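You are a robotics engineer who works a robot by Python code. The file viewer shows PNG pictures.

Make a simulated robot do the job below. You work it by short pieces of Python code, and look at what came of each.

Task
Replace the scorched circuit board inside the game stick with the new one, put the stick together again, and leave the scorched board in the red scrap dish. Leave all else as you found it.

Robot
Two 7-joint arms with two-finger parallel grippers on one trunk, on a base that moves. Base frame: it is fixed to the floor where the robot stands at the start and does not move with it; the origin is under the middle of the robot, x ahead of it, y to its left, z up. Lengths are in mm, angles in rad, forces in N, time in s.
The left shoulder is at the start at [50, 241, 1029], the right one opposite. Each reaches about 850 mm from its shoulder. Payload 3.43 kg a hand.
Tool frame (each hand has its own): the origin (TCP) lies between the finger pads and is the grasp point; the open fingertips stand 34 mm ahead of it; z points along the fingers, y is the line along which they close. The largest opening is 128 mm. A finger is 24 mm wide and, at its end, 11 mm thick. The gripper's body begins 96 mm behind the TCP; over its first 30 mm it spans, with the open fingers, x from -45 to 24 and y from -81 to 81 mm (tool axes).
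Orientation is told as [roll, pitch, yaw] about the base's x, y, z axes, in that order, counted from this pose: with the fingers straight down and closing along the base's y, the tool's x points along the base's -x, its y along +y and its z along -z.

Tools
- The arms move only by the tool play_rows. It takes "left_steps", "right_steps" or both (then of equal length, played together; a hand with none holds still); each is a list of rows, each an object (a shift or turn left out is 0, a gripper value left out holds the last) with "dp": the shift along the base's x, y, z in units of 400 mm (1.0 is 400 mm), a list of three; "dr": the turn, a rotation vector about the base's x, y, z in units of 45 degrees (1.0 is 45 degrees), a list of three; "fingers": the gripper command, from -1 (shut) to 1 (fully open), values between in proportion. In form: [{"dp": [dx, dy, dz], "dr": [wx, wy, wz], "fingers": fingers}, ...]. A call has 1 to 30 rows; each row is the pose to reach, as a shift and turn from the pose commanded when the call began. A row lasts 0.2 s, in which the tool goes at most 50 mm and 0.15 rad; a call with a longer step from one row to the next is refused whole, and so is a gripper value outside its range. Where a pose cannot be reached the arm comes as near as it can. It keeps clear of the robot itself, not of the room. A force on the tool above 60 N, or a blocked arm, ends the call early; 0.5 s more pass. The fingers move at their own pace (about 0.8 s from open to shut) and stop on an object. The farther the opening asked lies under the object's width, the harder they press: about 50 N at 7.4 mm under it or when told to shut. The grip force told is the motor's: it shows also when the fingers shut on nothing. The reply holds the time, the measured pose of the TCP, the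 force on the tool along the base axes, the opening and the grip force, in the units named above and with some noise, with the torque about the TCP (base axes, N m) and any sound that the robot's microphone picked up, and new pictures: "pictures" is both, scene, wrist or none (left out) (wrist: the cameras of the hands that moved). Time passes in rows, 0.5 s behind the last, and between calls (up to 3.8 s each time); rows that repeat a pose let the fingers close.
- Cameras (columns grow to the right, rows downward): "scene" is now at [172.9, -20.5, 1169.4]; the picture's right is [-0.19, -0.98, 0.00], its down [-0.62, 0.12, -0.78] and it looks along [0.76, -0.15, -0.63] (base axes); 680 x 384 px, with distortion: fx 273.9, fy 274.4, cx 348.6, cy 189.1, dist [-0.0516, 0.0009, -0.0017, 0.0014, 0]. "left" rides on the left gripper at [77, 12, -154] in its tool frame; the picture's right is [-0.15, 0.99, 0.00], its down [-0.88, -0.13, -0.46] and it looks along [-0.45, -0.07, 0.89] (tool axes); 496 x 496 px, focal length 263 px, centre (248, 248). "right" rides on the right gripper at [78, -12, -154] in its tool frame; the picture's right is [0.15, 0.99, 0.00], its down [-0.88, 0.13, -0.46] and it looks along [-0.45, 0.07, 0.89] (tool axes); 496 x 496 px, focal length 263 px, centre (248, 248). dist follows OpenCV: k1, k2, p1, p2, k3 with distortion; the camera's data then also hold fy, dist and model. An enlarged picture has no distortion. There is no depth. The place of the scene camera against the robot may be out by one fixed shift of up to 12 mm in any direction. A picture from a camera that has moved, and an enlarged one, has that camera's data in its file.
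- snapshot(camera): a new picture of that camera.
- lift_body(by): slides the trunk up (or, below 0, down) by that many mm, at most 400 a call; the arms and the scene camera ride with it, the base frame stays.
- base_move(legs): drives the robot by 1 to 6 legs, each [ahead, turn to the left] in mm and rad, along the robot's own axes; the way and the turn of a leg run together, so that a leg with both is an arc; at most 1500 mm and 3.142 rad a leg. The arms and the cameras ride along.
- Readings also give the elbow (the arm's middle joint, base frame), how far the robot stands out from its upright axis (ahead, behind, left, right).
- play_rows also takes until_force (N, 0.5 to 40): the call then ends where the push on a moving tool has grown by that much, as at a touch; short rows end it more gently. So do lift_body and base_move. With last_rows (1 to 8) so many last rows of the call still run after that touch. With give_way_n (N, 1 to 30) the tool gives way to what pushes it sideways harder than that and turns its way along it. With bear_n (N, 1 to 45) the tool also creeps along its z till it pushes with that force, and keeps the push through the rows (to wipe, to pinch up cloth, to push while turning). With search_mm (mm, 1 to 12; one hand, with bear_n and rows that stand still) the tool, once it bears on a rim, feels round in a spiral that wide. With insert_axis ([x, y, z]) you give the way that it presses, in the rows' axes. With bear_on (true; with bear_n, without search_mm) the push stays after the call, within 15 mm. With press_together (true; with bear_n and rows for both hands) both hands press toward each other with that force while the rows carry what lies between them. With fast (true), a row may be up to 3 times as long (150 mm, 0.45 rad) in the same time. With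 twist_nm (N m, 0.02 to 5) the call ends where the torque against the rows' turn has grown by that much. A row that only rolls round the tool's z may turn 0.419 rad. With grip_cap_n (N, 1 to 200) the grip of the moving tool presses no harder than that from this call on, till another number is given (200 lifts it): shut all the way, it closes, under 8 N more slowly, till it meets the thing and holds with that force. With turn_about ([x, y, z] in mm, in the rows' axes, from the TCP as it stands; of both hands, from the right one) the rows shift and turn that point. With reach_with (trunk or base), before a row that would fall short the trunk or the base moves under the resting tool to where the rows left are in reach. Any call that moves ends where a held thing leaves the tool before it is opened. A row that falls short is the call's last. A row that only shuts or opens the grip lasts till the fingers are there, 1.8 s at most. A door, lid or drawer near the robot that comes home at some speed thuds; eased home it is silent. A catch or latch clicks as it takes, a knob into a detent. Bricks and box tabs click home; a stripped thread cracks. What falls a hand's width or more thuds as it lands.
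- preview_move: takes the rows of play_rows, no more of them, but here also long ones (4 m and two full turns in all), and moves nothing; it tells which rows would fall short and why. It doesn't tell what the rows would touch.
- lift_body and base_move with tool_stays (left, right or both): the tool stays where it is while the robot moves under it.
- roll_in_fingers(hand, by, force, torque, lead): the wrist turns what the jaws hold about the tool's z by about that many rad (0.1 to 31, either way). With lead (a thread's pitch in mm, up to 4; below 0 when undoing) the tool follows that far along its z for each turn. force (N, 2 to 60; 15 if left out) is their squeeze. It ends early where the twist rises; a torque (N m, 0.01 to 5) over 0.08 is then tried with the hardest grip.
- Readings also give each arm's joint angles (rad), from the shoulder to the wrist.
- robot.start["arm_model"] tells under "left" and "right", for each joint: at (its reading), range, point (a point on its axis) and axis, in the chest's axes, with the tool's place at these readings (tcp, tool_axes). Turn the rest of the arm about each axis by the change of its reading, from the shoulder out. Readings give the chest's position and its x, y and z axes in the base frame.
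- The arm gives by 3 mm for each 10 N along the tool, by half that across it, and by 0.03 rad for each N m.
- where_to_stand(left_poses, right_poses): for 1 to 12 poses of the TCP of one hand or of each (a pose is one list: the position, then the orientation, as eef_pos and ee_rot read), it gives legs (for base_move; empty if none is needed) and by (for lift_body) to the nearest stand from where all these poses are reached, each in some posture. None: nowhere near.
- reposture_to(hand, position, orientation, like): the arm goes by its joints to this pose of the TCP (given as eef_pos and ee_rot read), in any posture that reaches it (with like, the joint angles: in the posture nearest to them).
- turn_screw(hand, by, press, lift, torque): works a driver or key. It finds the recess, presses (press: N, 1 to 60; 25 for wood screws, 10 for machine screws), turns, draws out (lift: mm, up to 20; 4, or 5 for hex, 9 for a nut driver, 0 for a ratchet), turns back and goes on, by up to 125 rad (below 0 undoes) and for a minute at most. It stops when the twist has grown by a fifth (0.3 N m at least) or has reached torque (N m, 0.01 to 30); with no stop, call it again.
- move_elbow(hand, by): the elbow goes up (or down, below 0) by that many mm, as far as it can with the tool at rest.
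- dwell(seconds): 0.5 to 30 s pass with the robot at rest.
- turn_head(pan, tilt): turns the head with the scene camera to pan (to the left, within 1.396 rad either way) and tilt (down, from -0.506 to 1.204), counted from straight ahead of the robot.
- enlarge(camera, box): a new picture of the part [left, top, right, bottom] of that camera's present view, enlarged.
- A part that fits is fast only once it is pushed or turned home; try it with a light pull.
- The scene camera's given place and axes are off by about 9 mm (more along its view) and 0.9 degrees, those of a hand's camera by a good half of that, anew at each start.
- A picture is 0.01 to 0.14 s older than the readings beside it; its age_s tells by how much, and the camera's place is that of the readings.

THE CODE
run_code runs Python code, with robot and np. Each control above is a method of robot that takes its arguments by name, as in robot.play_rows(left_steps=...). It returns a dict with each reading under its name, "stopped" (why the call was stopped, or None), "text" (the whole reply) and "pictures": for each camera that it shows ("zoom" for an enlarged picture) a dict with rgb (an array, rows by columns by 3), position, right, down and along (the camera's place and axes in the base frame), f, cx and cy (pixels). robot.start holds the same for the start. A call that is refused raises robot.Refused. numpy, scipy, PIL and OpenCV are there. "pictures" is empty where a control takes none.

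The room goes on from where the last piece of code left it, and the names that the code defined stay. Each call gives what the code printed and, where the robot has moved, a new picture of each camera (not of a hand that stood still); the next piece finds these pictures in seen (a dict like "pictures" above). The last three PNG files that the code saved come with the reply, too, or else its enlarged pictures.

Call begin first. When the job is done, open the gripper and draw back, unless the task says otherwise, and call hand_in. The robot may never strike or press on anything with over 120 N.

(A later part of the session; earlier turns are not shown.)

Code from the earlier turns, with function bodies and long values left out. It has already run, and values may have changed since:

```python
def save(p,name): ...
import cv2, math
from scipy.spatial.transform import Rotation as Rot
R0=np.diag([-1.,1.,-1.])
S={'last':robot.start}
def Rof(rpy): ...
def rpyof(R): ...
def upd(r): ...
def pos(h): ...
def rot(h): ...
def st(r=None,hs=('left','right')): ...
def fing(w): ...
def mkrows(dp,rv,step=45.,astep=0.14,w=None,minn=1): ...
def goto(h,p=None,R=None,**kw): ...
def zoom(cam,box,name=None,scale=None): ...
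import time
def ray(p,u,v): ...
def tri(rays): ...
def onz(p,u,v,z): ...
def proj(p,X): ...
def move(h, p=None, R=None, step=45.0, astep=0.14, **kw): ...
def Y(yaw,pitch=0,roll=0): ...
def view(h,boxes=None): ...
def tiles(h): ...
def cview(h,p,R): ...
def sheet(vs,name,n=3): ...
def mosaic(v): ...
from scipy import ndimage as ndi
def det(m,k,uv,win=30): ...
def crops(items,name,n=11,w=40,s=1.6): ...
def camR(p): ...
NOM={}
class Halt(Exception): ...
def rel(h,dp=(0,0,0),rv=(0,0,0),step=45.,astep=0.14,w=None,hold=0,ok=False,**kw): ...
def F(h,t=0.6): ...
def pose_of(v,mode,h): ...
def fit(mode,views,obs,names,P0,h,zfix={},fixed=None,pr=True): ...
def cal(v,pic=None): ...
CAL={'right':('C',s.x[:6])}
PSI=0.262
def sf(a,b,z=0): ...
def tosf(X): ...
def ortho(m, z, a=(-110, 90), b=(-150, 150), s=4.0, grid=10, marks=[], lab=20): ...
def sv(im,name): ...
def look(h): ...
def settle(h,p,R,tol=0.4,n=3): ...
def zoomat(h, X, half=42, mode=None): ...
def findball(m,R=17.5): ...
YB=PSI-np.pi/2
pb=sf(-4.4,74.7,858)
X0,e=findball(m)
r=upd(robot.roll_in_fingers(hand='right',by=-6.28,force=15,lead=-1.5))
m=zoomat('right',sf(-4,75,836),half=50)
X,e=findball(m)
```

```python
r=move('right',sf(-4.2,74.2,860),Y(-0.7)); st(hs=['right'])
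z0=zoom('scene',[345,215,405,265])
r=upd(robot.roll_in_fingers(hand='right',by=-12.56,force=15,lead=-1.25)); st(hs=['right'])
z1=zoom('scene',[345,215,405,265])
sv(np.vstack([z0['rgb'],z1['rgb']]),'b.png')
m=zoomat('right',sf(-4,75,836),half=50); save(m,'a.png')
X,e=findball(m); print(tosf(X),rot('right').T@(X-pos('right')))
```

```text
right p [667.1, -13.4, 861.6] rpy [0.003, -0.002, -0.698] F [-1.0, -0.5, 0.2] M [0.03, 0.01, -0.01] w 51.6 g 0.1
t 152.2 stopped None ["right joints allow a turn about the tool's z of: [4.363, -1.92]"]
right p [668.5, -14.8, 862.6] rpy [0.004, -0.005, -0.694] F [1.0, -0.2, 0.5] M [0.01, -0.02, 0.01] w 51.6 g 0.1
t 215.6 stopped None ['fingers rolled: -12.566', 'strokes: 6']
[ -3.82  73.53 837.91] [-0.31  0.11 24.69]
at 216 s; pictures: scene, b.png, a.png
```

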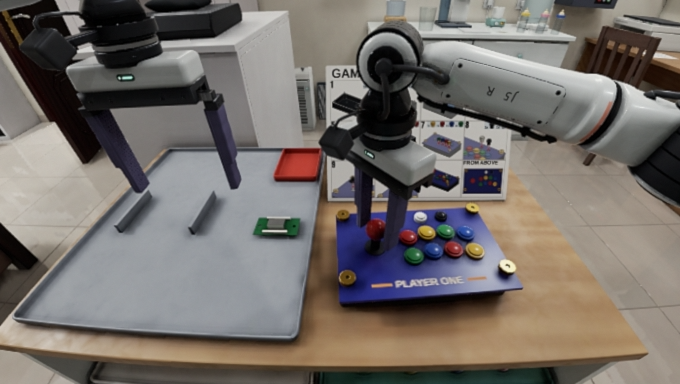

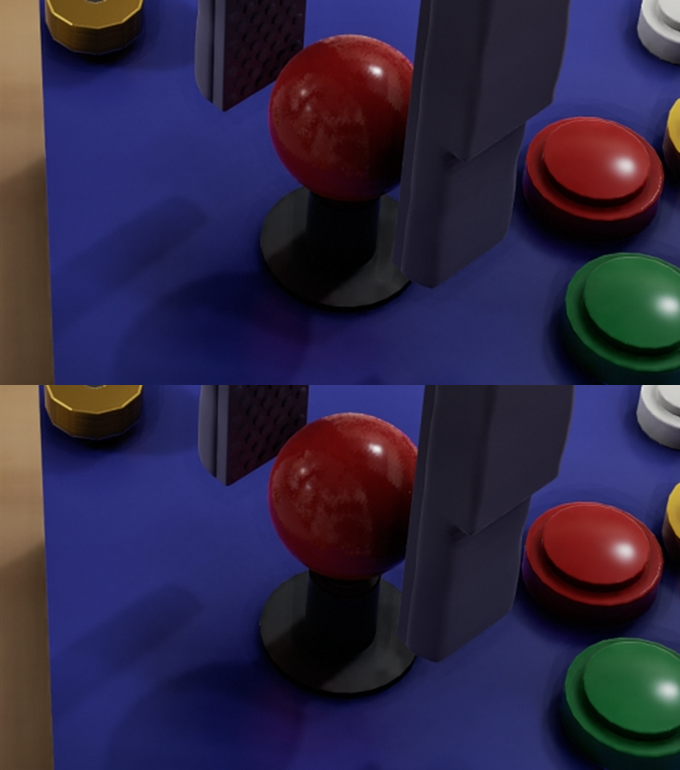

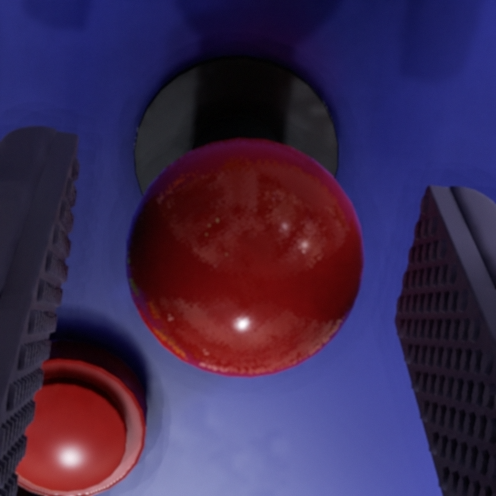

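```python
print(S['last']['right_elbow'],S['last']['right_joint angles'])
r=upd(robot.roll_in_fingers(hand='right',by=-18.85,force=15,lead=-1.1)); st(hs=['right'])
print(S['last']['right_elbow'],S['last']['right_joint angles'])
z1=zoom('scene',[345,215,405,265],'b.png')
m=zoomat('right',sf(-4,75,836),half=50); save(m,'a.png')
X,e=findball(m); print(tosf(X),rot('right').T@(X-pos('right')))
```

```text
[619.9, -304.2, 1048.0] [1.625, 0.305, -1.417, 1.567, -1.525, 1.738, -0.97]
right p [666.6, -15.2, 870.0] rpy [-0.004, -0.009, 0.894] F [0.3, -0.2, 0.0] M [0.0, 0.02, -0.02] w 33.7 g 11.5
t 279.5 stopped it has come off its thread and is still held ['fingers rolled: -14.137', 'strokes: 6', 'stopped: it has come off its thread and is still held']
[621.9, -309.0, 1050.7] [1.642, 0.311, -1.412, 1.573, -1.51, 1.742, -2.555]
[ -4.82  73.19 844.44] [-0.46 -1.25 25.58]
at 279 s; pictures: scene, right, b.png, a.png
```

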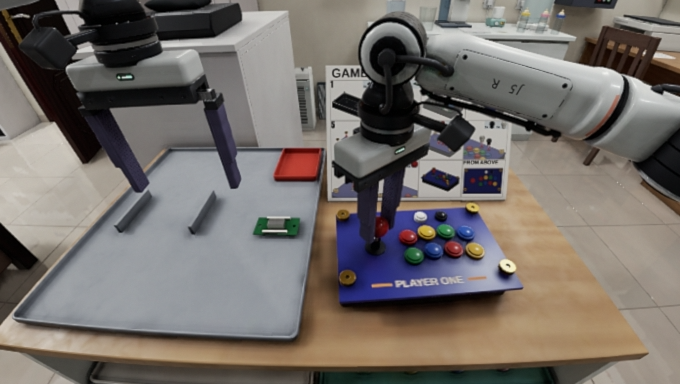

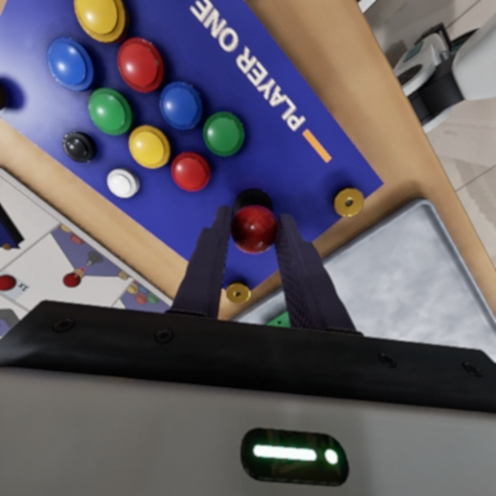

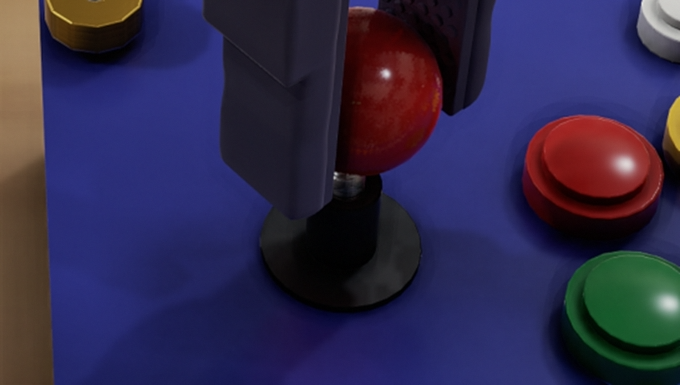

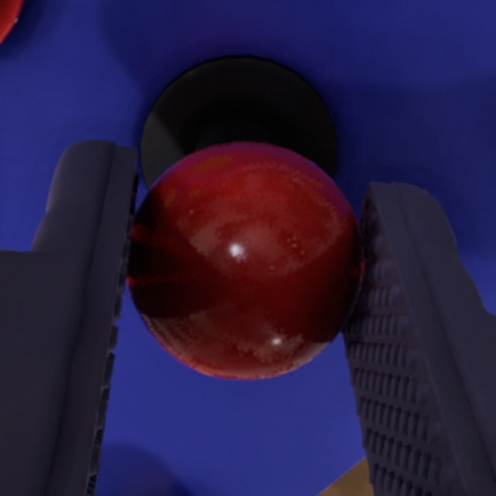

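```python
BALL_OFF=(pos('right').copy(),rot('right').copy())
r=rel('right',[0,0,14],step=2,until_force=4); st(hs=['right'])
r=rel('right',[0,0,70],step=10); 
r=move('right',None,Y(PSI)); st(hs=['right'])
zoom('scene',[345,215,405,265],'b.png')
```

```text
right p [669.1, -15.9, 885.0] rpy [-0.004, -0.009, 0.894] F [-0.7, -0.1, -0.8] M [0.01, 0.0, 0.01] w 33.2 g 28.1
t 281.3 stopped None ["right joints allow a turn about the tool's z of: [5.585, -0.349]"]
right p [668.4, -13.3, 953.8] rpy [-0.001, -0.003, 0.263] F [-0.1, 0.1, -0.4] M [0.02, -0.03, 0.01] w 33.2 g 27.9
t 284.6 stopped None ["right joints allow a turn about the tool's z of: [5.411, -1.047]"]
at 285 s; pictures: scene, right, b.png
```

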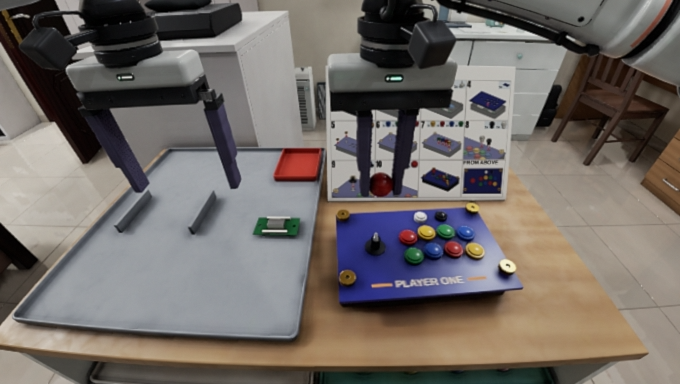

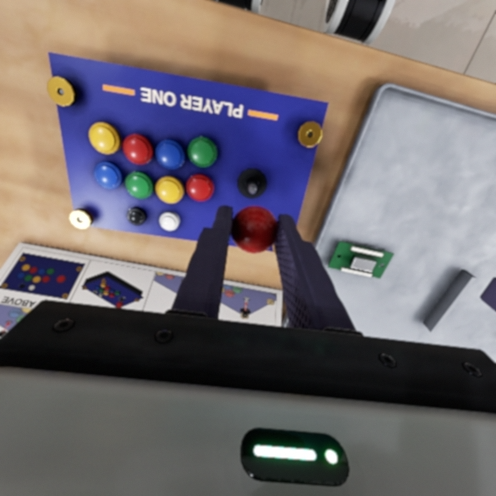

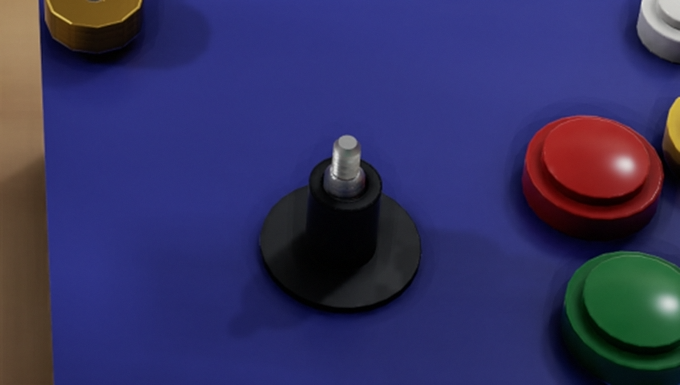

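```python
r=move('right',[640,-60,1080],Y(PSI))
Rl=Rot.from_euler('z',-1.36).as_matrix()@Rot.from_euler('y',-1.15).as_matrix()@R0
pl=np.array([615,80,960])
rows=mkrows(pl-pos('left'),Rot.from_matrix(Rl@rot('left').T).as_rotvec())
print(robot.preview_move(left_steps=rows)['text'])
print(Rl, pl+Rl@NOM['left'][0])
```

```text
every row is in reach
[[-0.09  0.98  0.19]
 [ 0.4   0.21 -0.89]
 [-0.91  0.   -0.41]] [589.22 249.38 952.37]
at 286 s; pictures: scene, right
```

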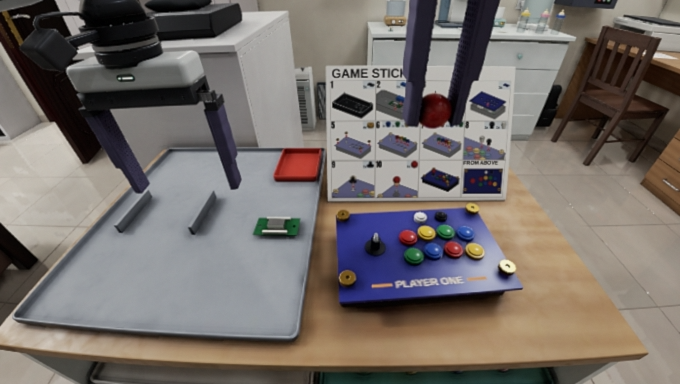

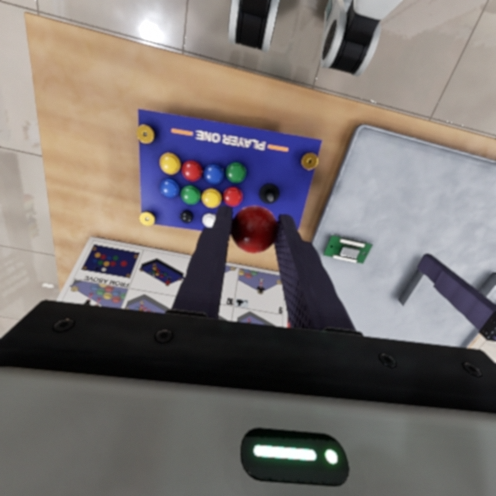

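```python
r=move('right',[640,-50,1050],Y(YB))
r=move('left',pl,Rl); st()
m=zoomat('left',pos('right')-[0,0,26],half=30); save(m,'a.png')
```

```text
left p [615.4, 82.9, 962.9] rpy [-0.013, -1.153, -1.352] F [0.8, 0.2, -0.2] M [0.01, -0.01, -0.03] w 127.8 g 0.0
right p [642.2, -49.6, 1051.5] rpy [-0.001, 0.0, -1.312] F [-0.4, -0.5, 0.0] M [-0.01, 0.01, -0.04] w 33.2 g 27.7
t 291.8 stopped None ["left joints allow a turn about the tool's z of: [2.269, -4.189]"]
at 292 s; pictures: scene, right, left, a.png
```

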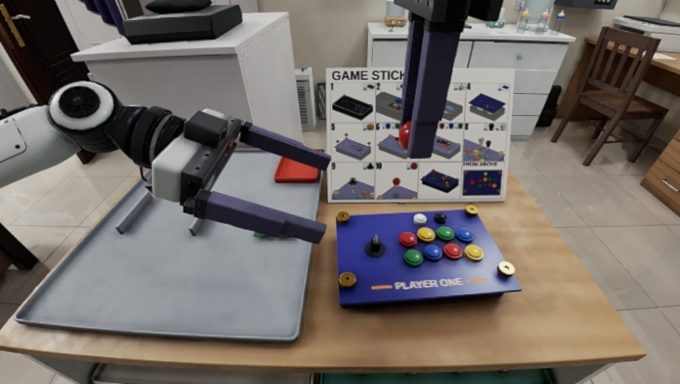

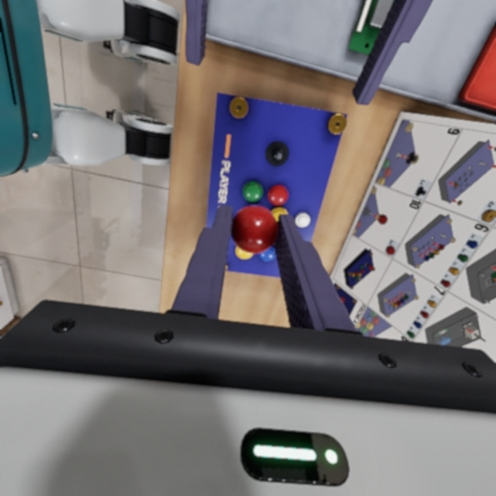

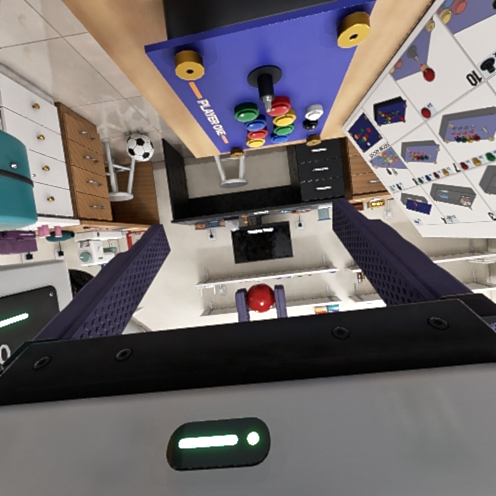

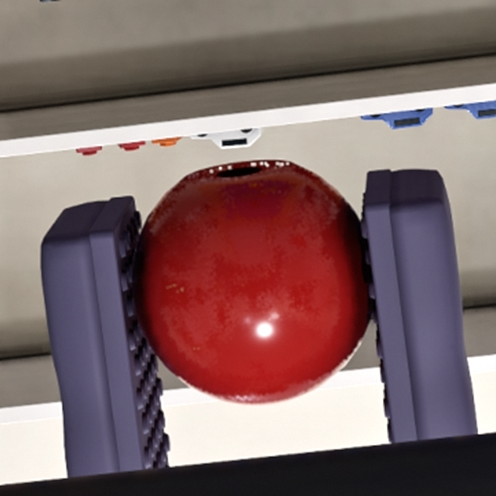

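```python
r=move('left',[560,400,1000],Y(PSI))
pB=sf(-75,255,0)
r=move('right',pB+[0,0,900],Y(PSI)); print(r['right_joint angles'],r['right_elbow'])
r=move('right',pB+[0,0,805],Y(PSI),step=25); st(hs=['right']); print(r['right_joint angles'],r['right_elbow'])
r=rel('right',[0,0,-26],step=1.0,until_force=2); st(hs=['right']); print(F('right'))
```

```text
[2.025, -0.209, -1.731, 1.292, -1.072, 1.459, -1.754] [558.1, -155.3, 1161.7]
right p [553.5, 141.6, 803.1] rpy [-0.006, 0.0, 0.265] F [0.4, 1.0, -0.9] M [-0.01, -0.01, 0.0] w 33.2 g 27.4
t 299.2 stopped None ["right joints allow a turn about the tool's z of: [1.222, -1.222]"]
[1.878, -0.241, -1.88, 1.344, -1.18, 1.29, -1.719] [569.8, -145.8, 1116.8]
right p [553.8, 142.8, 783.3] rpy [-0.006, 0.0, 0.265] F [-0.2, -0.1, 0.7] M [0.05, 0.04, -0.02] w 33.2 g 27.7
t 304.0 stopped stopped in row 21 (right hand): the force on the tool changed by as much as was asked; the commanded pose now lies on the row's line, as far along as the tool got ["right joints allow a turn about the tool's z of: [1.222, -1.222]", "stopped in row 21 (right hand): the force on the tool changed by as much as was asked; the commanded pose now lies on the row's line, as far along as the tool got"]
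(array([ 0.5,  1. , -0.3]), array([0.  , 0.  , 0.01]))
at 305 s; pictures: scene, right, left
```

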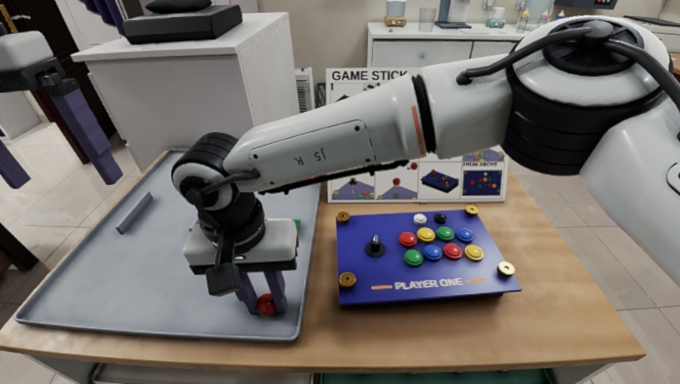

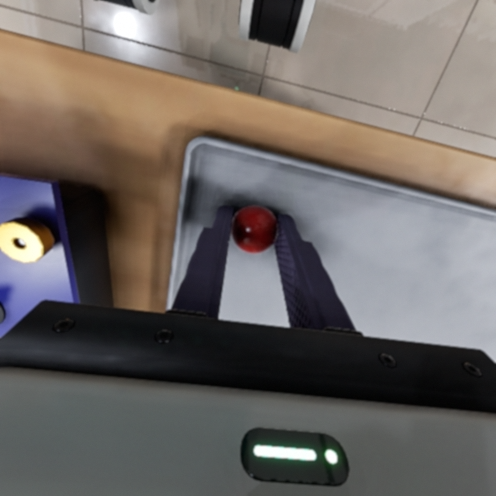

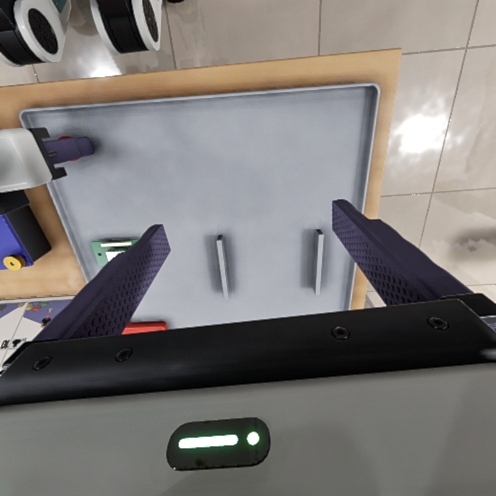

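```python
PLACE={}
PLACE['ball']=(pos('right').copy(),rot('right').copy())
m1=zoomat('right',pos('right')-[0,0,25],half=42)
r=rel('right',w=38,hold=2); r=rel('right',w=50,hold=3)
m2=zoomat('right',pos('right')-[0,0,25],half=42)
sv(np.hstack([m1['rgb'],m2['rgb']]),'a.png')
for m in (m1,m2):
    X,e=findball(m); print(tosf(X),rot('right').T@(X-pos('right')))
r=rel('right',[0,0,130],step=30); st(hs=['right'])
```

```text
[-71.42 256.   753.94] [-2.79  0.48 29.26]
[-71.4  255.75 753.85] [-2.81  0.22 29.35]
right p [553.4, 142.1, 914.1] rpy [-0.004, 0.0, 0.265] F [0.1, 0.0, 0.5] M [-0.01, 0.02, 0.03] w 50.2 g 0.0
t 308.4 stopped None ["right joints allow a turn about the tool's z of: [1.222, -1.222]"]
at 308 s; pictures: scene, right, a.png
```

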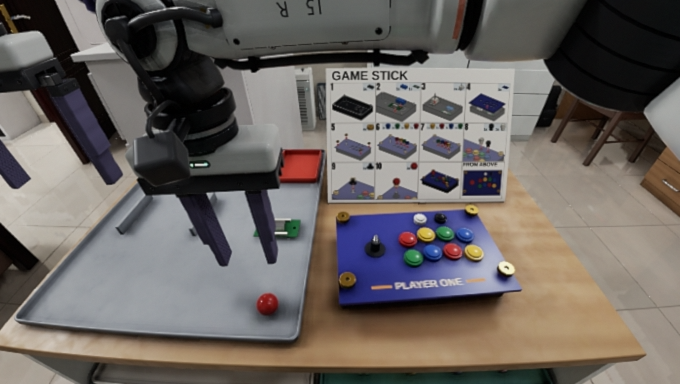

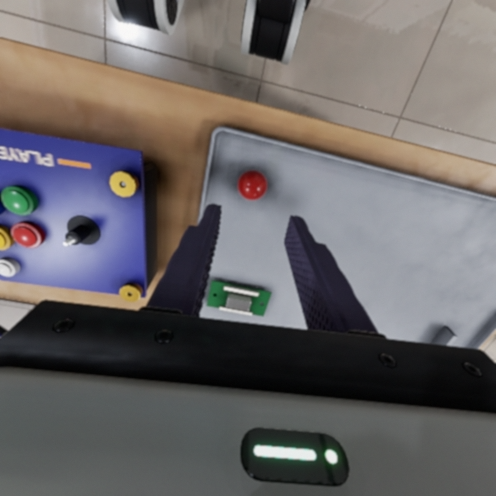

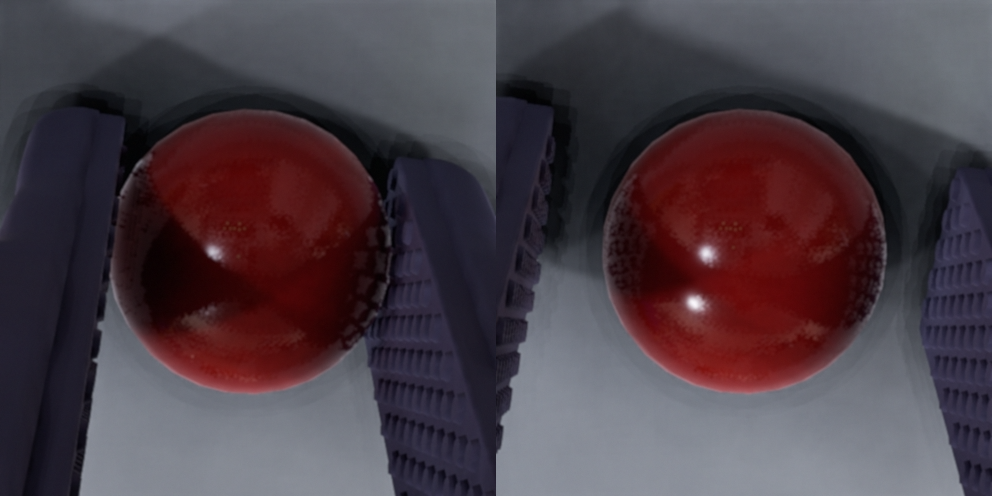

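```python
r=move('right',sf(-4.2,74.5,914),Y(PSI))
r=move('right',sf(-4.2,74.5,880),Y(PSI))
ma=zoomat('right',sf(-4,75,812),half=42)
r=move('right',sf(-4.2,74.5,880),Y(YB))
mb=zoomat('right',sf(-4,75,812),half=42)
sv(cv2.resize(np.hstack([ma['rgb'],mb['rgb']]),None,fx=1.5,fy=1.5,interpolation=cv2.INTER_CUBIC),'a.png')
sv(np.hstack([ortho(m,798.2,a=(-30,22),b=(49,101),s=10,grid=0,marks=[(-4,75,17)]) for m in (ma,mb)]),'b.png')
```

```text
at 313 s; pictures: scene, right, a.png, b.png
```

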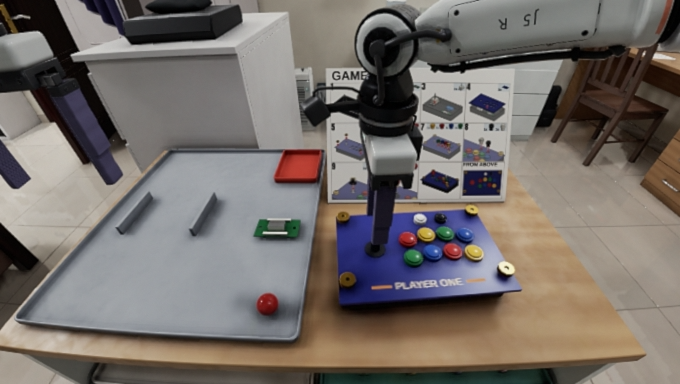

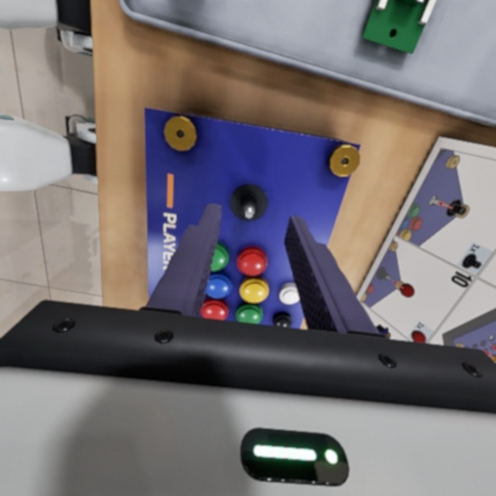

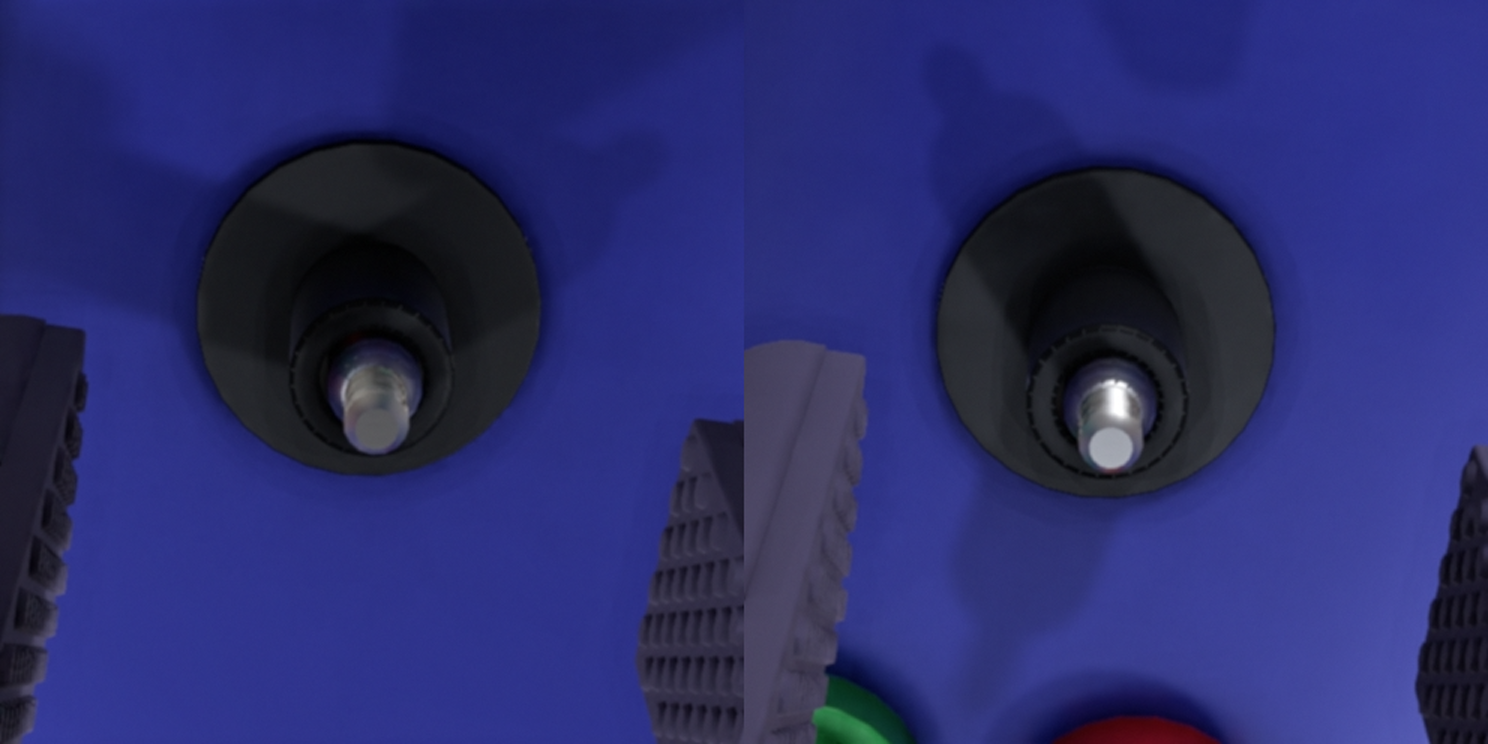

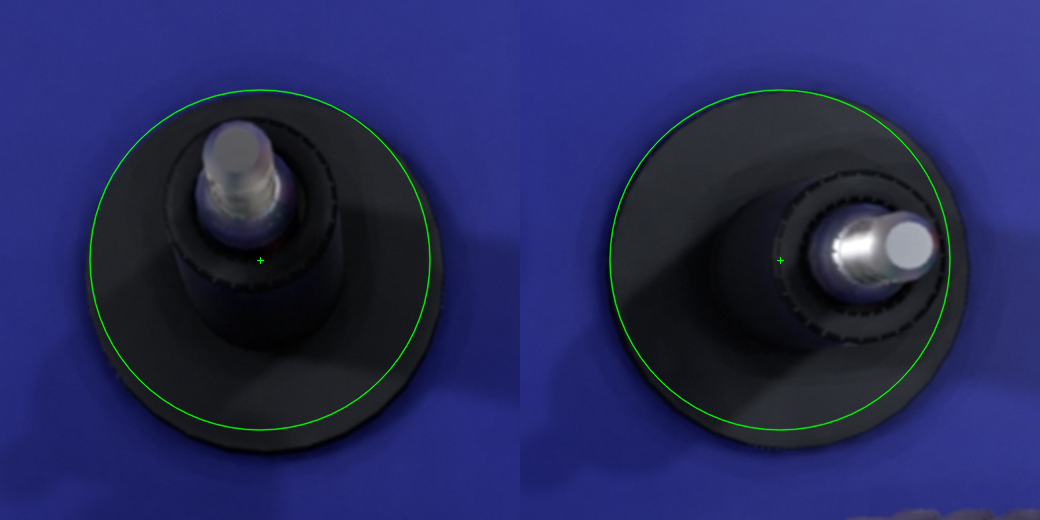

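```python
X,e=tri([ray(ma,377/1.5,428/1.5),ray(mb,366/1.5,448/1.5)]);print('tip',tosf(X),e)
X,e=tri([ray(ma,372/1.5,378/1.5),ray(mb,364/1.5,402/1.5)]);print('sleeve top',tosf(X),e)
r=move('right',sf(-4.8,74.3,837),Y(YB),w=32,step=10)
r=rel('right',w=0,grip_cap_n=15,hold=5); st(hs=['right']); print(F('right'))
WASH_AT=pos('right').copy()
r=rel('right',[0,0,40],step=2,until_force=5); st(hs=['right'])
zoom('scene',[345,205,405,265],'b.png')
```

```text
tip [ -5.23  74.55 831.87] [0.2, 0.2]
sleeve top [ -5.23  74.33 818.4 ] [0.25, 0.25]
right p [667.0, -14.5, 836.5] rpy [-0.001, -0.002, -1.31] F [-0.3, 0.0, -0.8] M [-0.01, 0.02, 0.01] w 15.5 g 13.6
t 317.3 stopped None ["right joints allow a turn about the tool's z of: [3.84, -2.618]"]
(array([ 0.4, -0.6,  0.7]), array([0.05, 0.01, 0.  ]))
right p [667.9, -14.7, 876.4] rpy [-0.001, -0.002, -1.31] F [0.6, -0.3, -0.7] M [-0.02, 0.01, -0.01] w 15.5 g 13.5
t 322.3 stopped None ["right joints allow a turn about the tool's z of: [3.84, -2.618]"]
at 322 s; pictures: scene, right, b.png
```

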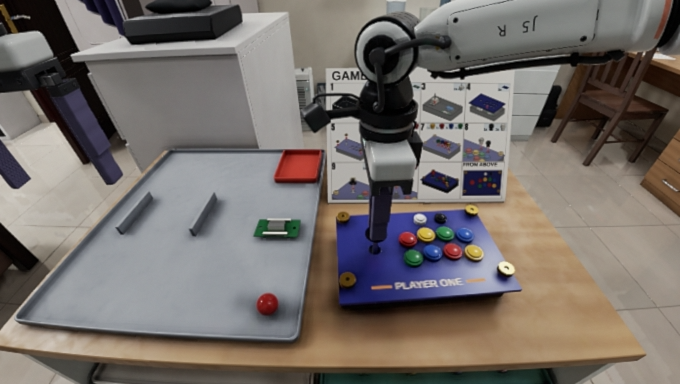

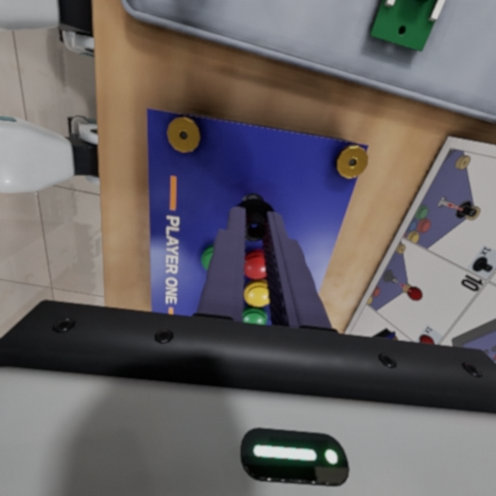

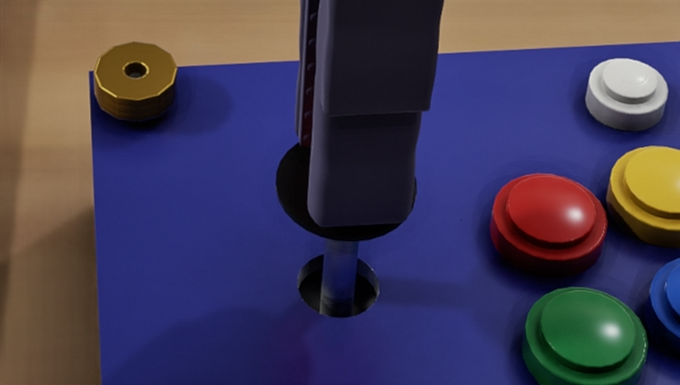

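```python
def setdown(h,name,a,b,zc,R,wopen,up=120,ztravel=905):
    p=sf(a,b,0)
    r=move(h,[pos(h)[0],pos(h)[1],ztravel],None,step=25)
    r=move(h,p+[0,0,ztravel],R)
    r=move(h,p+[0,0,zc+8],R,step=25)
    r=rel(h,[0,0,-14],step=0.8,until_force=2); print(name,'stop',bool(r['stopped']),tosf(pos(h)),F(h)[0])
    if not r['stopped']: raise Halt('no touch')
    PLACE[name]=(pos(h).copy(),rot(h).copy())
    r=rel(h,w=wopen,hold=4)
    r=rel(h,[0,0,up],step=30)
setdown('right','washer',80,-215,836.5-56.4,Y(PSI),32)
```

```text
washer stop True [  81.21 -212.95  781.  ] [-0.6  0.7  0.2]
at 334 s; pictures: scene, right
```

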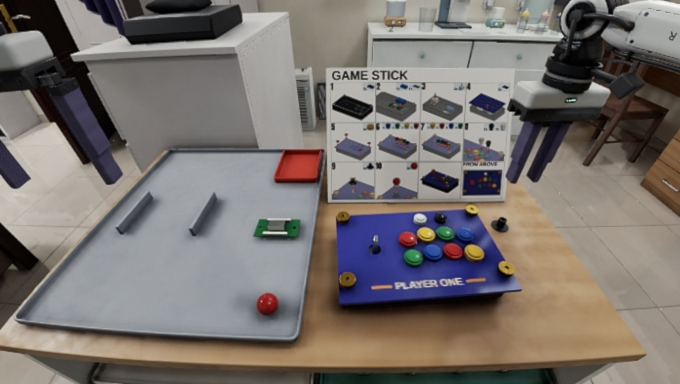

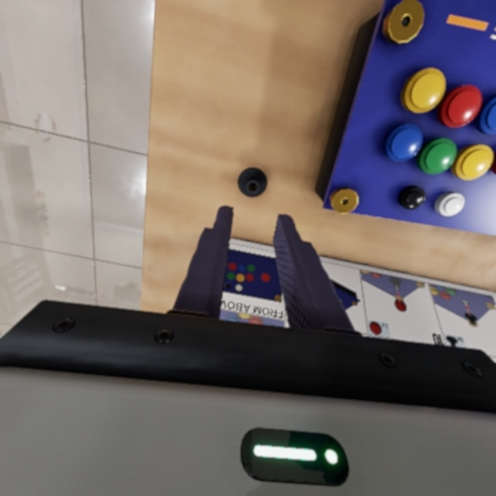

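```python
def findnut(m,z,guess,show=None):
    a0,b0=tosf(guess)[:2]; s=10.; Rw=22
    im=ortho(m,z,a=(a0-Rw,a0+Rw),b=(b0-Rw,b0+Rw),s=s,grid=0); f=im.astype(float)
    Rr,G,Bb=f[...,0],f[...,1],f[...,2]
    mk=((Rr-Bb)/(Rr+1)>0.2)&(Rr>45)
    hole=ndi.binary_fill_holes(mk)&~mk
    hole=ndi.binary_opening(hole,iterations=3)
    lab,n=ndi.label(hole); best=None
    for i in range(1,n+1):
        yy,xx=np.nonzero(ndi.binary_fill_holes(lab==i))
        if not 900<len(xx)<5500: continue
        q=np.array([a0+Rw-(yy.mean()+.5)/s,b0+Rw-(xx.mean()+.5)/s]); d=np.hypot(q[0]-a0,q[1]-b0)
        if best is None or d<best[0]: best=(d,q,np.sqrt(len(xx)/np.pi)/s)
    q=best[1] if best else np.array([a0,b0])
    # refine with a 12-gon edge fit
    g=cv2.GaussianBlur(f,(0,0),1.5); gx=np.gradient(g,axis=1); gy=np.gradient(g,axis=0)
    def score(x):
        t=np.linspace(-2.4,2.4,9)[None,:]; th=(x[2]+np.arange(12)*np.pi/6)[:,None]
        A=x[0]+x[3]*np.cos(th)-t*np.sin(th); Bq=x[1]+x[3]*np.sin(th)+t*np.cos(th)
        yy=(a0+Rw-A)*s-.5; xx=(b0+Rw-Bq)*s-.5
        v=0
        for c in range(3):
            v=v+(ndi.map_coordinates(gy[...,c],[yy,xx],order=1)*np.cos(th)+ndi.map_coordinates(gx[...,c],[yy,xx],order=1)*np.sin(th))**2
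        return -np.mean(v**0.25)
    from scipy.optimize import minimize
    th=min(np.arange(0,np.pi/6,0.02),key=lambda t:score([q[0],q[1],t,12.0]))
    x0=np.array([q[0],q[1],th,12.0])
    o=minimize(score,x0,method='Nelder-Mead',options=dict(initial_simplex=np.vstack([x0,x0+np.diag([.2,.2,.03,.15])]),xatol=.01,fatol=1e-4)).x
    if show is not None:
        im2=ortho(m,z,a=(a0-Rw,a0+Rw),b=(b0-Rw,b0+Rw),s=s,grid=0,marks=[(q[0],q[1],3.2)])
        th=o[2]+np.pi/12+np.arange(12)*np.pi/6; rr=o[3]/np.cos(np.pi/12)
        pts=np.stack([(b0+Rw-(o[1]+rr*np.sin(th)))*s-.5,(a0+Rw-(o[0]+rr*np.cos(th)))*s-.5],1)
        cv2.polylines(im2,[np.round(pts*8).astype(np.int32)],True,(255,0,255),1,cv2.LINE_AA,3); show.append(im2)
    return dict(hole=q,hr=best[2] if best else None,c=o[:2],th=o[2]%(np.pi/6),r=o[3])
NUT={'FR':(-68,-126),'BR':(68,-126),'BL':(68,126),'FL':(-68,126)}
ZN=809.2
g=sf(*NUT['FR'],ZN)
r=move('right',g+[0,0,90],Y(-0.7),w=40)
r=move('right',g+[0,0,50],Y(-0.7))
sh=[]; m=zoomat('right',g); n=findnut(m,ZN,g,sh); print(n,tosf(pos('right')))
sv(np.hstack([m['rgb'][:440],sh[0]]),'a.png')
```

```text
{'hole': array([ -67.75, -126.59]), 'hr': np.float64(3.0958537874056544), 'c': array([ -67.7 , -126.59]), 'th': np.float64(0.26706879343364176), 'r': np.float64(12.151306155600338)} [ -66.52 -126.44  858.7 ]
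at 336 s; pictures: scene, right, a.png
```

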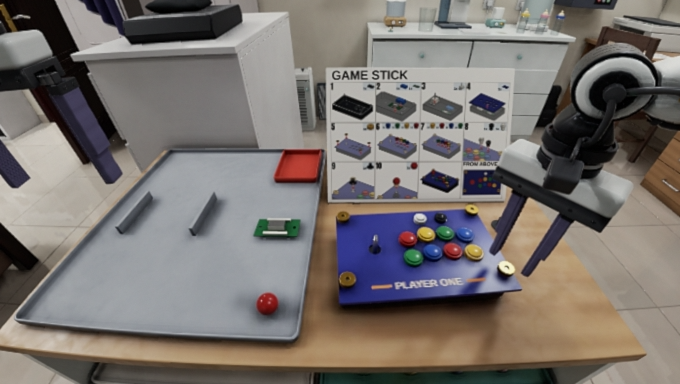

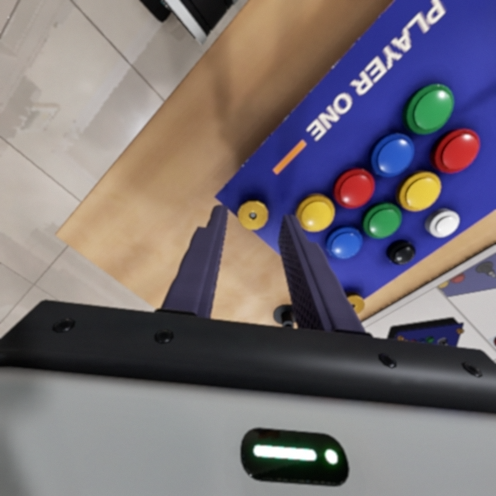

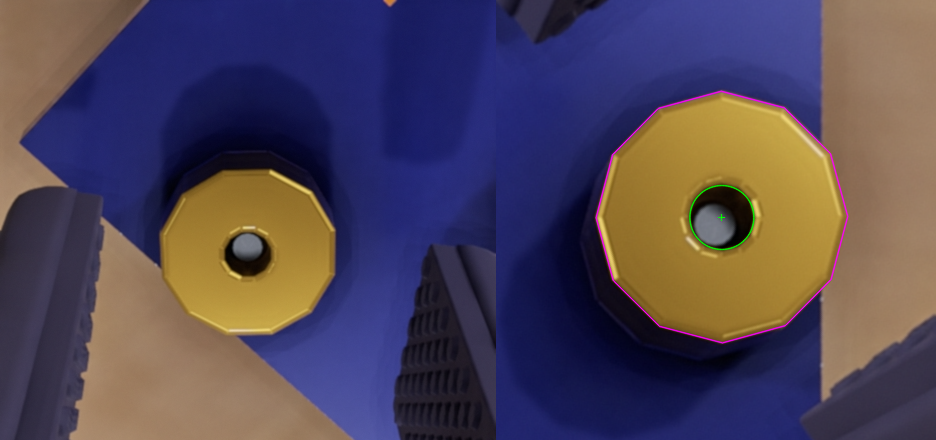

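```python
def cal(v,pic=None):
    h=v['h']; mode,x=CAL[h]; o,Rc=pose_of(v,mode,h)
    Rt=Rc@NOM[h][1].T; pt=o-Rt@NOM[h][0]
    o=o+Rc@x[:3]; Rc=Rc@Rot.from_rotvec(x[3:6]/1000).as_matrix()
    m=dict(pic if pic is not None else v['m']); m['position']=o; m['right'],m['down'],m['along']=Rc.T
    m['tcp']=pt; m['Rt']=Rt
    return m
def flatyaw(th,near): 
    y=PSI+th; return y+np.round((near-y)/(np.pi/6))*np.pi/6
def centre_on_nut(h,g,ztop,ztcp,yaw,sh=None,n=3,tol=0.35):
    for i in range(n):
        m=zoomat(h,g); f=findnut(m,ztop,g,sh); c=sf(*f['c'],ztcp)
        e=c-m['tcp']; rv=Rot.from_matrix(Y(yaw)@m['Rt'].T).as_rotvec()
        print('  nut',f['c'],'r %.2f'%f['r'],'err',e,rv*1000)
        if np.linalg.norm(f['c']-f['hole'])>0.8: print('  hole disagrees',f['hole'])
        if np.linalg.norm(e[:2])<tol and abs(e[2])<0.9 and np.linalg.norm(rv)<0.006: break
        if np.linalg.norm(e)>6: raise Halt('large')
        if i<n-1: rel(h,e*[1,1,0.7],rv)
    return f
yw=flatyaw(n['th'],-0.7)
r=move('right',sf(*n['c'],833),Y(yw),step=8,w=36)
sh=[]; f=centre_on_nut('right',g,ZN,832.7,yw,sh)
r=rel('right',w=0,grip_cap_n=45,hold=4); st(hs=['right']); print(F('right'))
for i in range(5):
    r=rel('right',[0,0,0.02],[0,0,0.12],astep=0.06,twist_nm=0.7); print(r['stopped'],r['right_ee_rot'],r['right_gripper_width'],F('right',1.0))
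m=zoomat('right',g); f=findnut(m,ZN,g,sh); print(f)
sv(np.hstack([m['rgb'][:440]]+sh[-2:]),'a.png')
```

```text
nut [ -68.94 -126.45] r 12.11 err [ 1.16 -0.3  -0.17] [-4.71 -0.44 -5.13]
  nut [ -67.89 -127.4 ] r 12.15 err [ 0.15  0.14 -0.67] [3.81 1.55 5.49]
  nut [ -67.72 -126.09] r 12.11 err [ 0.83  0.78 -0.1 ] [-5.51  1.35 -0.06]
right p [658.8, -225.2, 834.0] rpy [0.01, 0.003, -0.518] F [1.4, 3.6, 0.2] M [0.1, -0.02, -0.01] w 23.3 g 50.1
t 340.8 stopped None ["right joints allow a turn about the tool's z of: [4.538, -1.571]"]
(array([ 1.4,  3.2, -0.6]), array([ 0.04, -0.03,  0.  ]))
None [0.008, 0.004, -0.405] 23.3 (array([2.2, 2.6, 0.2]), array([ 0.34, -0.16, -0.02]))
None [0.008, 0.003, -0.28] 23.3 (array([ 1.6,  2.8, -1. ]), array([ 0.28, -0.17, -0.04]))
None [0.009, 0.004, -0.158] 23.3 (array([2.8, 0.5, 0. ]), array([ 0.18,  0.03, -0.03]))
None [0.008, 0.002, -0.041] 23.3 (array([3. , 0.2, 0.7]), array([ 0.34, -0.16,  0.  ]))
None [0.008, 0.003, 0.085] 23.3 (array([2.7, 1.4, 0.1]), array([ 0.04, -0.02, -0.06]))
{'hole': array([ -67.62, -127.35]), 'hr': np.float64(3.118902069924069), 'c': array([ -67.53, -127.4 ]), 'th': np.float64(0.3404018925154074), 'r': np.float64(12.04201079529609)}
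at 350 s; pictures: scene, right, a.png
```

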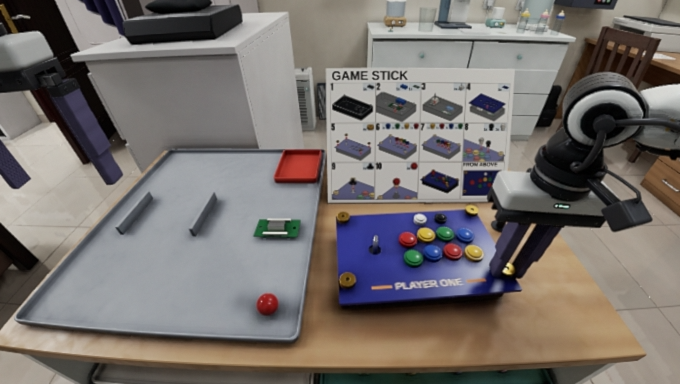

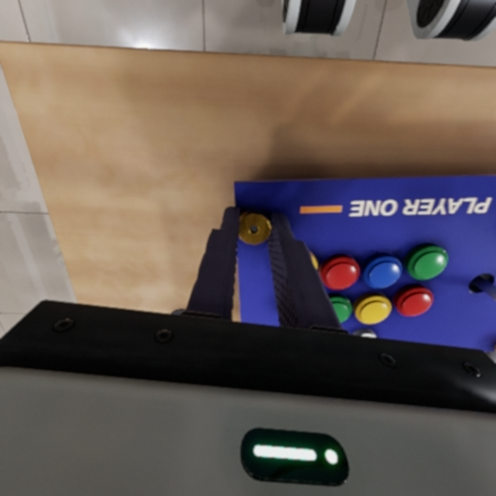

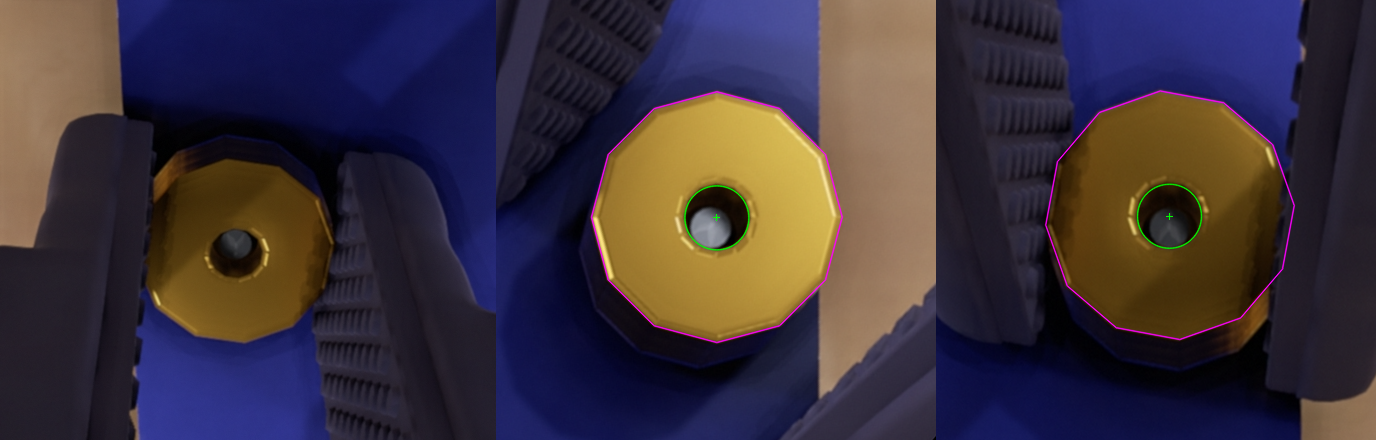

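```python
r=rel('right',w=36,hold=2,grip_cap_n=25)
yw=flatyaw(f['th'],-1.2)
r=move('right',None,Y(yw))
f=centre_on_nut('right',g,ZN,832.7,yw,sh,n=2)
t0=time.time()
r=upd(robot.roll_in_fingers(hand='right',by=-25.1,force=15,lead=-1.0)); st(hs=['right']); print(time.time()-t0)
print(r['right_elbow'],r['right_joint angles'])
sh=[]
m=zoomat('right',g); f=findnut(m,ZN+4,g,sh); print(f,tosf(m['tcp']))
sv(np.hstack([m['rgb'][:440]]+sh[-2:]),'a.png')
zoom('scene',[476,240,536,290],'b.png')
```

```text
nut [ -67.84 -127.07] r 12.17 err [ 0.6  -0.13 -1.26] [ 1.83 -2.42  3.75]
  nut [ -68.99 -125.78] r 12.10 err [0.24 0.08 0.52] [ 3.01 -2.61  0.46]
right p [658.6, -223.5, 834.9] rpy [-0.01, 0.002, 0.613] F [-0.3, -0.3, 0.6] M [0.04, 0.01, 0.03] w 37.7 g 0.0
t 425.7 stopped None ['fingers rolled: -17.279', 'strokes: 7']
99.98582601547241
[548.5, -490.7, 990.4] [1.306, 0.939, -1.122, 2.023, -1.618, 1.854, -2.505]
{'hole': array([ -68.27, -126.35]), 'hr': np.float64(3.0601759510732585), 'c': array([ -68.  , -126.31]), 'th': np.float64(0.343177058500972), 'r': np.float64(12.054277394642222)} [ -67.66 -125.16  834.94]
at 426 s; pictures: scene, right, a.png, b.png
```

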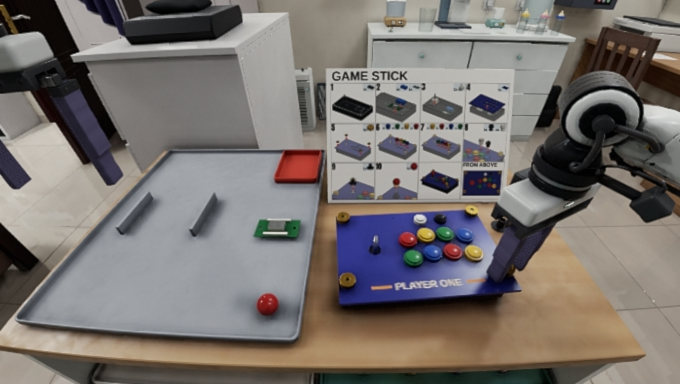

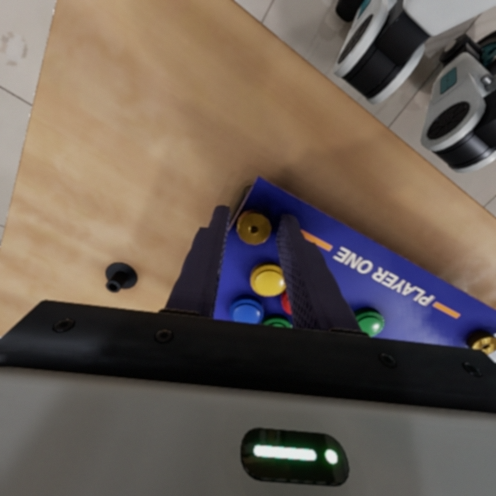

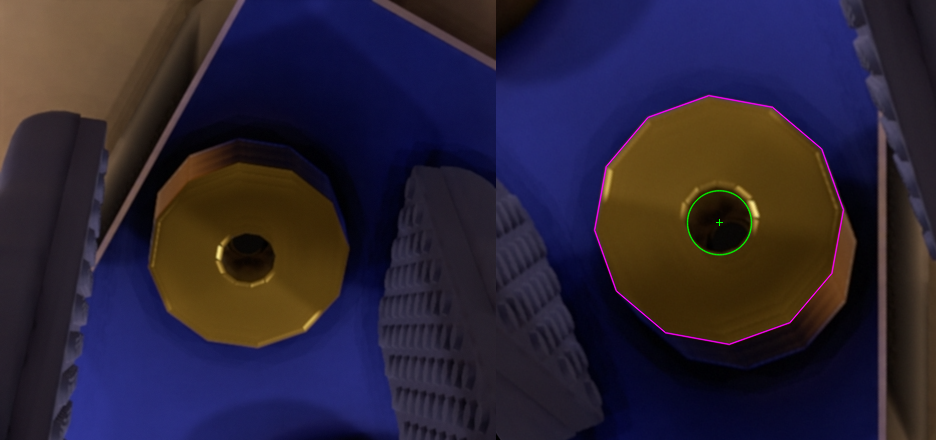

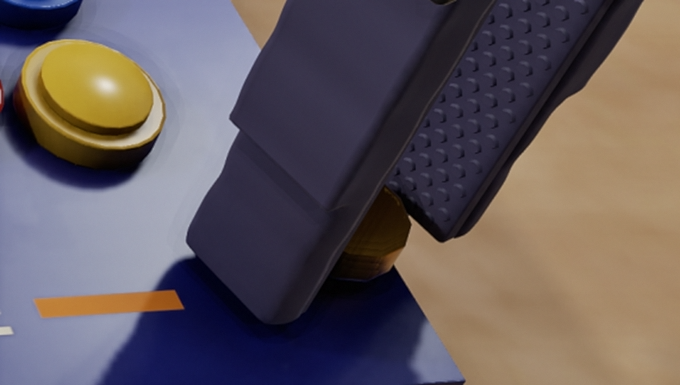

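```python
print(r['text'])
yw=flatyaw(f['th'],-1.2)
r=move('right',None,Y(yw))
f=centre_on_nut('right',g,ZN+3,835.2,yw,sh,n=2)
r=upd(robot.roll_in_fingers(hand='right',by=-25.1,force=15,lead=-1.0)); st(hs=['right'])
print(r['right_elbow'],r['right_joint angles'])
sh=[]
m=zoomat('right',g); f=findnut(m,ZN+6,g,sh); print(f,tosf(m['tcp']))
sv(np.hstack([m['rgb'][:440]]+sh[-2:]),'a.png')
zoom('scene',[476,240,536,290],'b.png')
```

```text
time_s: 425.7
left_eef_pos: [559.4, 397.7, 997.6]
left_ee_rot: [0.002, 0.001, 0.262]
left_ft_force: [0.2, 0.3, -0.2]
left_mean force: [0.02, 0.1, -0.21]
left_moment: [0.0, 0.0, 0.01]
left_gripper_width: 127.8
left_grip_force: 0.1
left_joint angles: [2.136, 1.087, -1.688, 1.569, 1.838, -1.955, 0.572]
left_elbow: [290.4, 466.5, 1120.5]
right_eef_pos: [658.6, -223.5, 834.9]
right_ee_rot: [-0.01, 0.002, 0.613]
right_ft_force: [-0.3, -0.3, 0.6]
right_mean force: [0.02, 0.17, 0.09]
right_moment: [0.04, 0.01, 0.03]
right_gripper_width: 37.7
right_grip_force: 0.0
right_joint angles: [1.306, 0.939, -1.122, 2.023, -1.618, 1.854, -2.505]
right_elbow: [548.5, -490.7, 990.4]
trunk travel left (down, up): [-204.0, 197.0]
robot x, y, heading: [210.5, -69.4, 0.21]
stands out: [484.0, 280.0, 568.0, 550.0]
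chest position: [210.9, -70.4, 1033.2]
chest axes: [[0.9784, 0.2067, 0.0], [-0.2067, 0.9784, 0.0], [0.0, 0.0, 1.0]]
head pan, tilt: [0.0, 0.681]
fingers rolled: -17.279
strokes: 7
  nut [ -68.32 -126.3 ] r 12.06 err [-0.86 -0.98  1.88] [-1.5   1.61  2.56]
  nut [ -68.33 -126.49] r 12.09 err [ 0.45  0.94 -0.65] [-1.73  2.76 -1.01]
right p [658.3, -224.2, 841.5] rpy [0.002, -0.006, 0.613] F [0.1, -0.2, -0.6] M [0.02, -0.01, -0.02] w 23.6 g 13.2
t 460.7 stopped it has come off its thread and is still held ['fingers rolled: -7.854', 'strokes: 4', 'stopped: it has come off its thread and is still held']
[548.2, -495.6, 1003.9] [1.386, 0.96, -1.187, 2.021, -1.569, 1.82, -2.505]
{'hole': array([ -67.57, -126.27]), 'hr': np.float64(2.583594068981056), 'c': array([ -67.39, -125.96]), 'th': np.float64(0.34321570604416063), 'r': np.float64(12.252474868305477)} [ -68.36 -126.06  841.53]
at 461 s; pictures: scene, right, a.png, b.png
```

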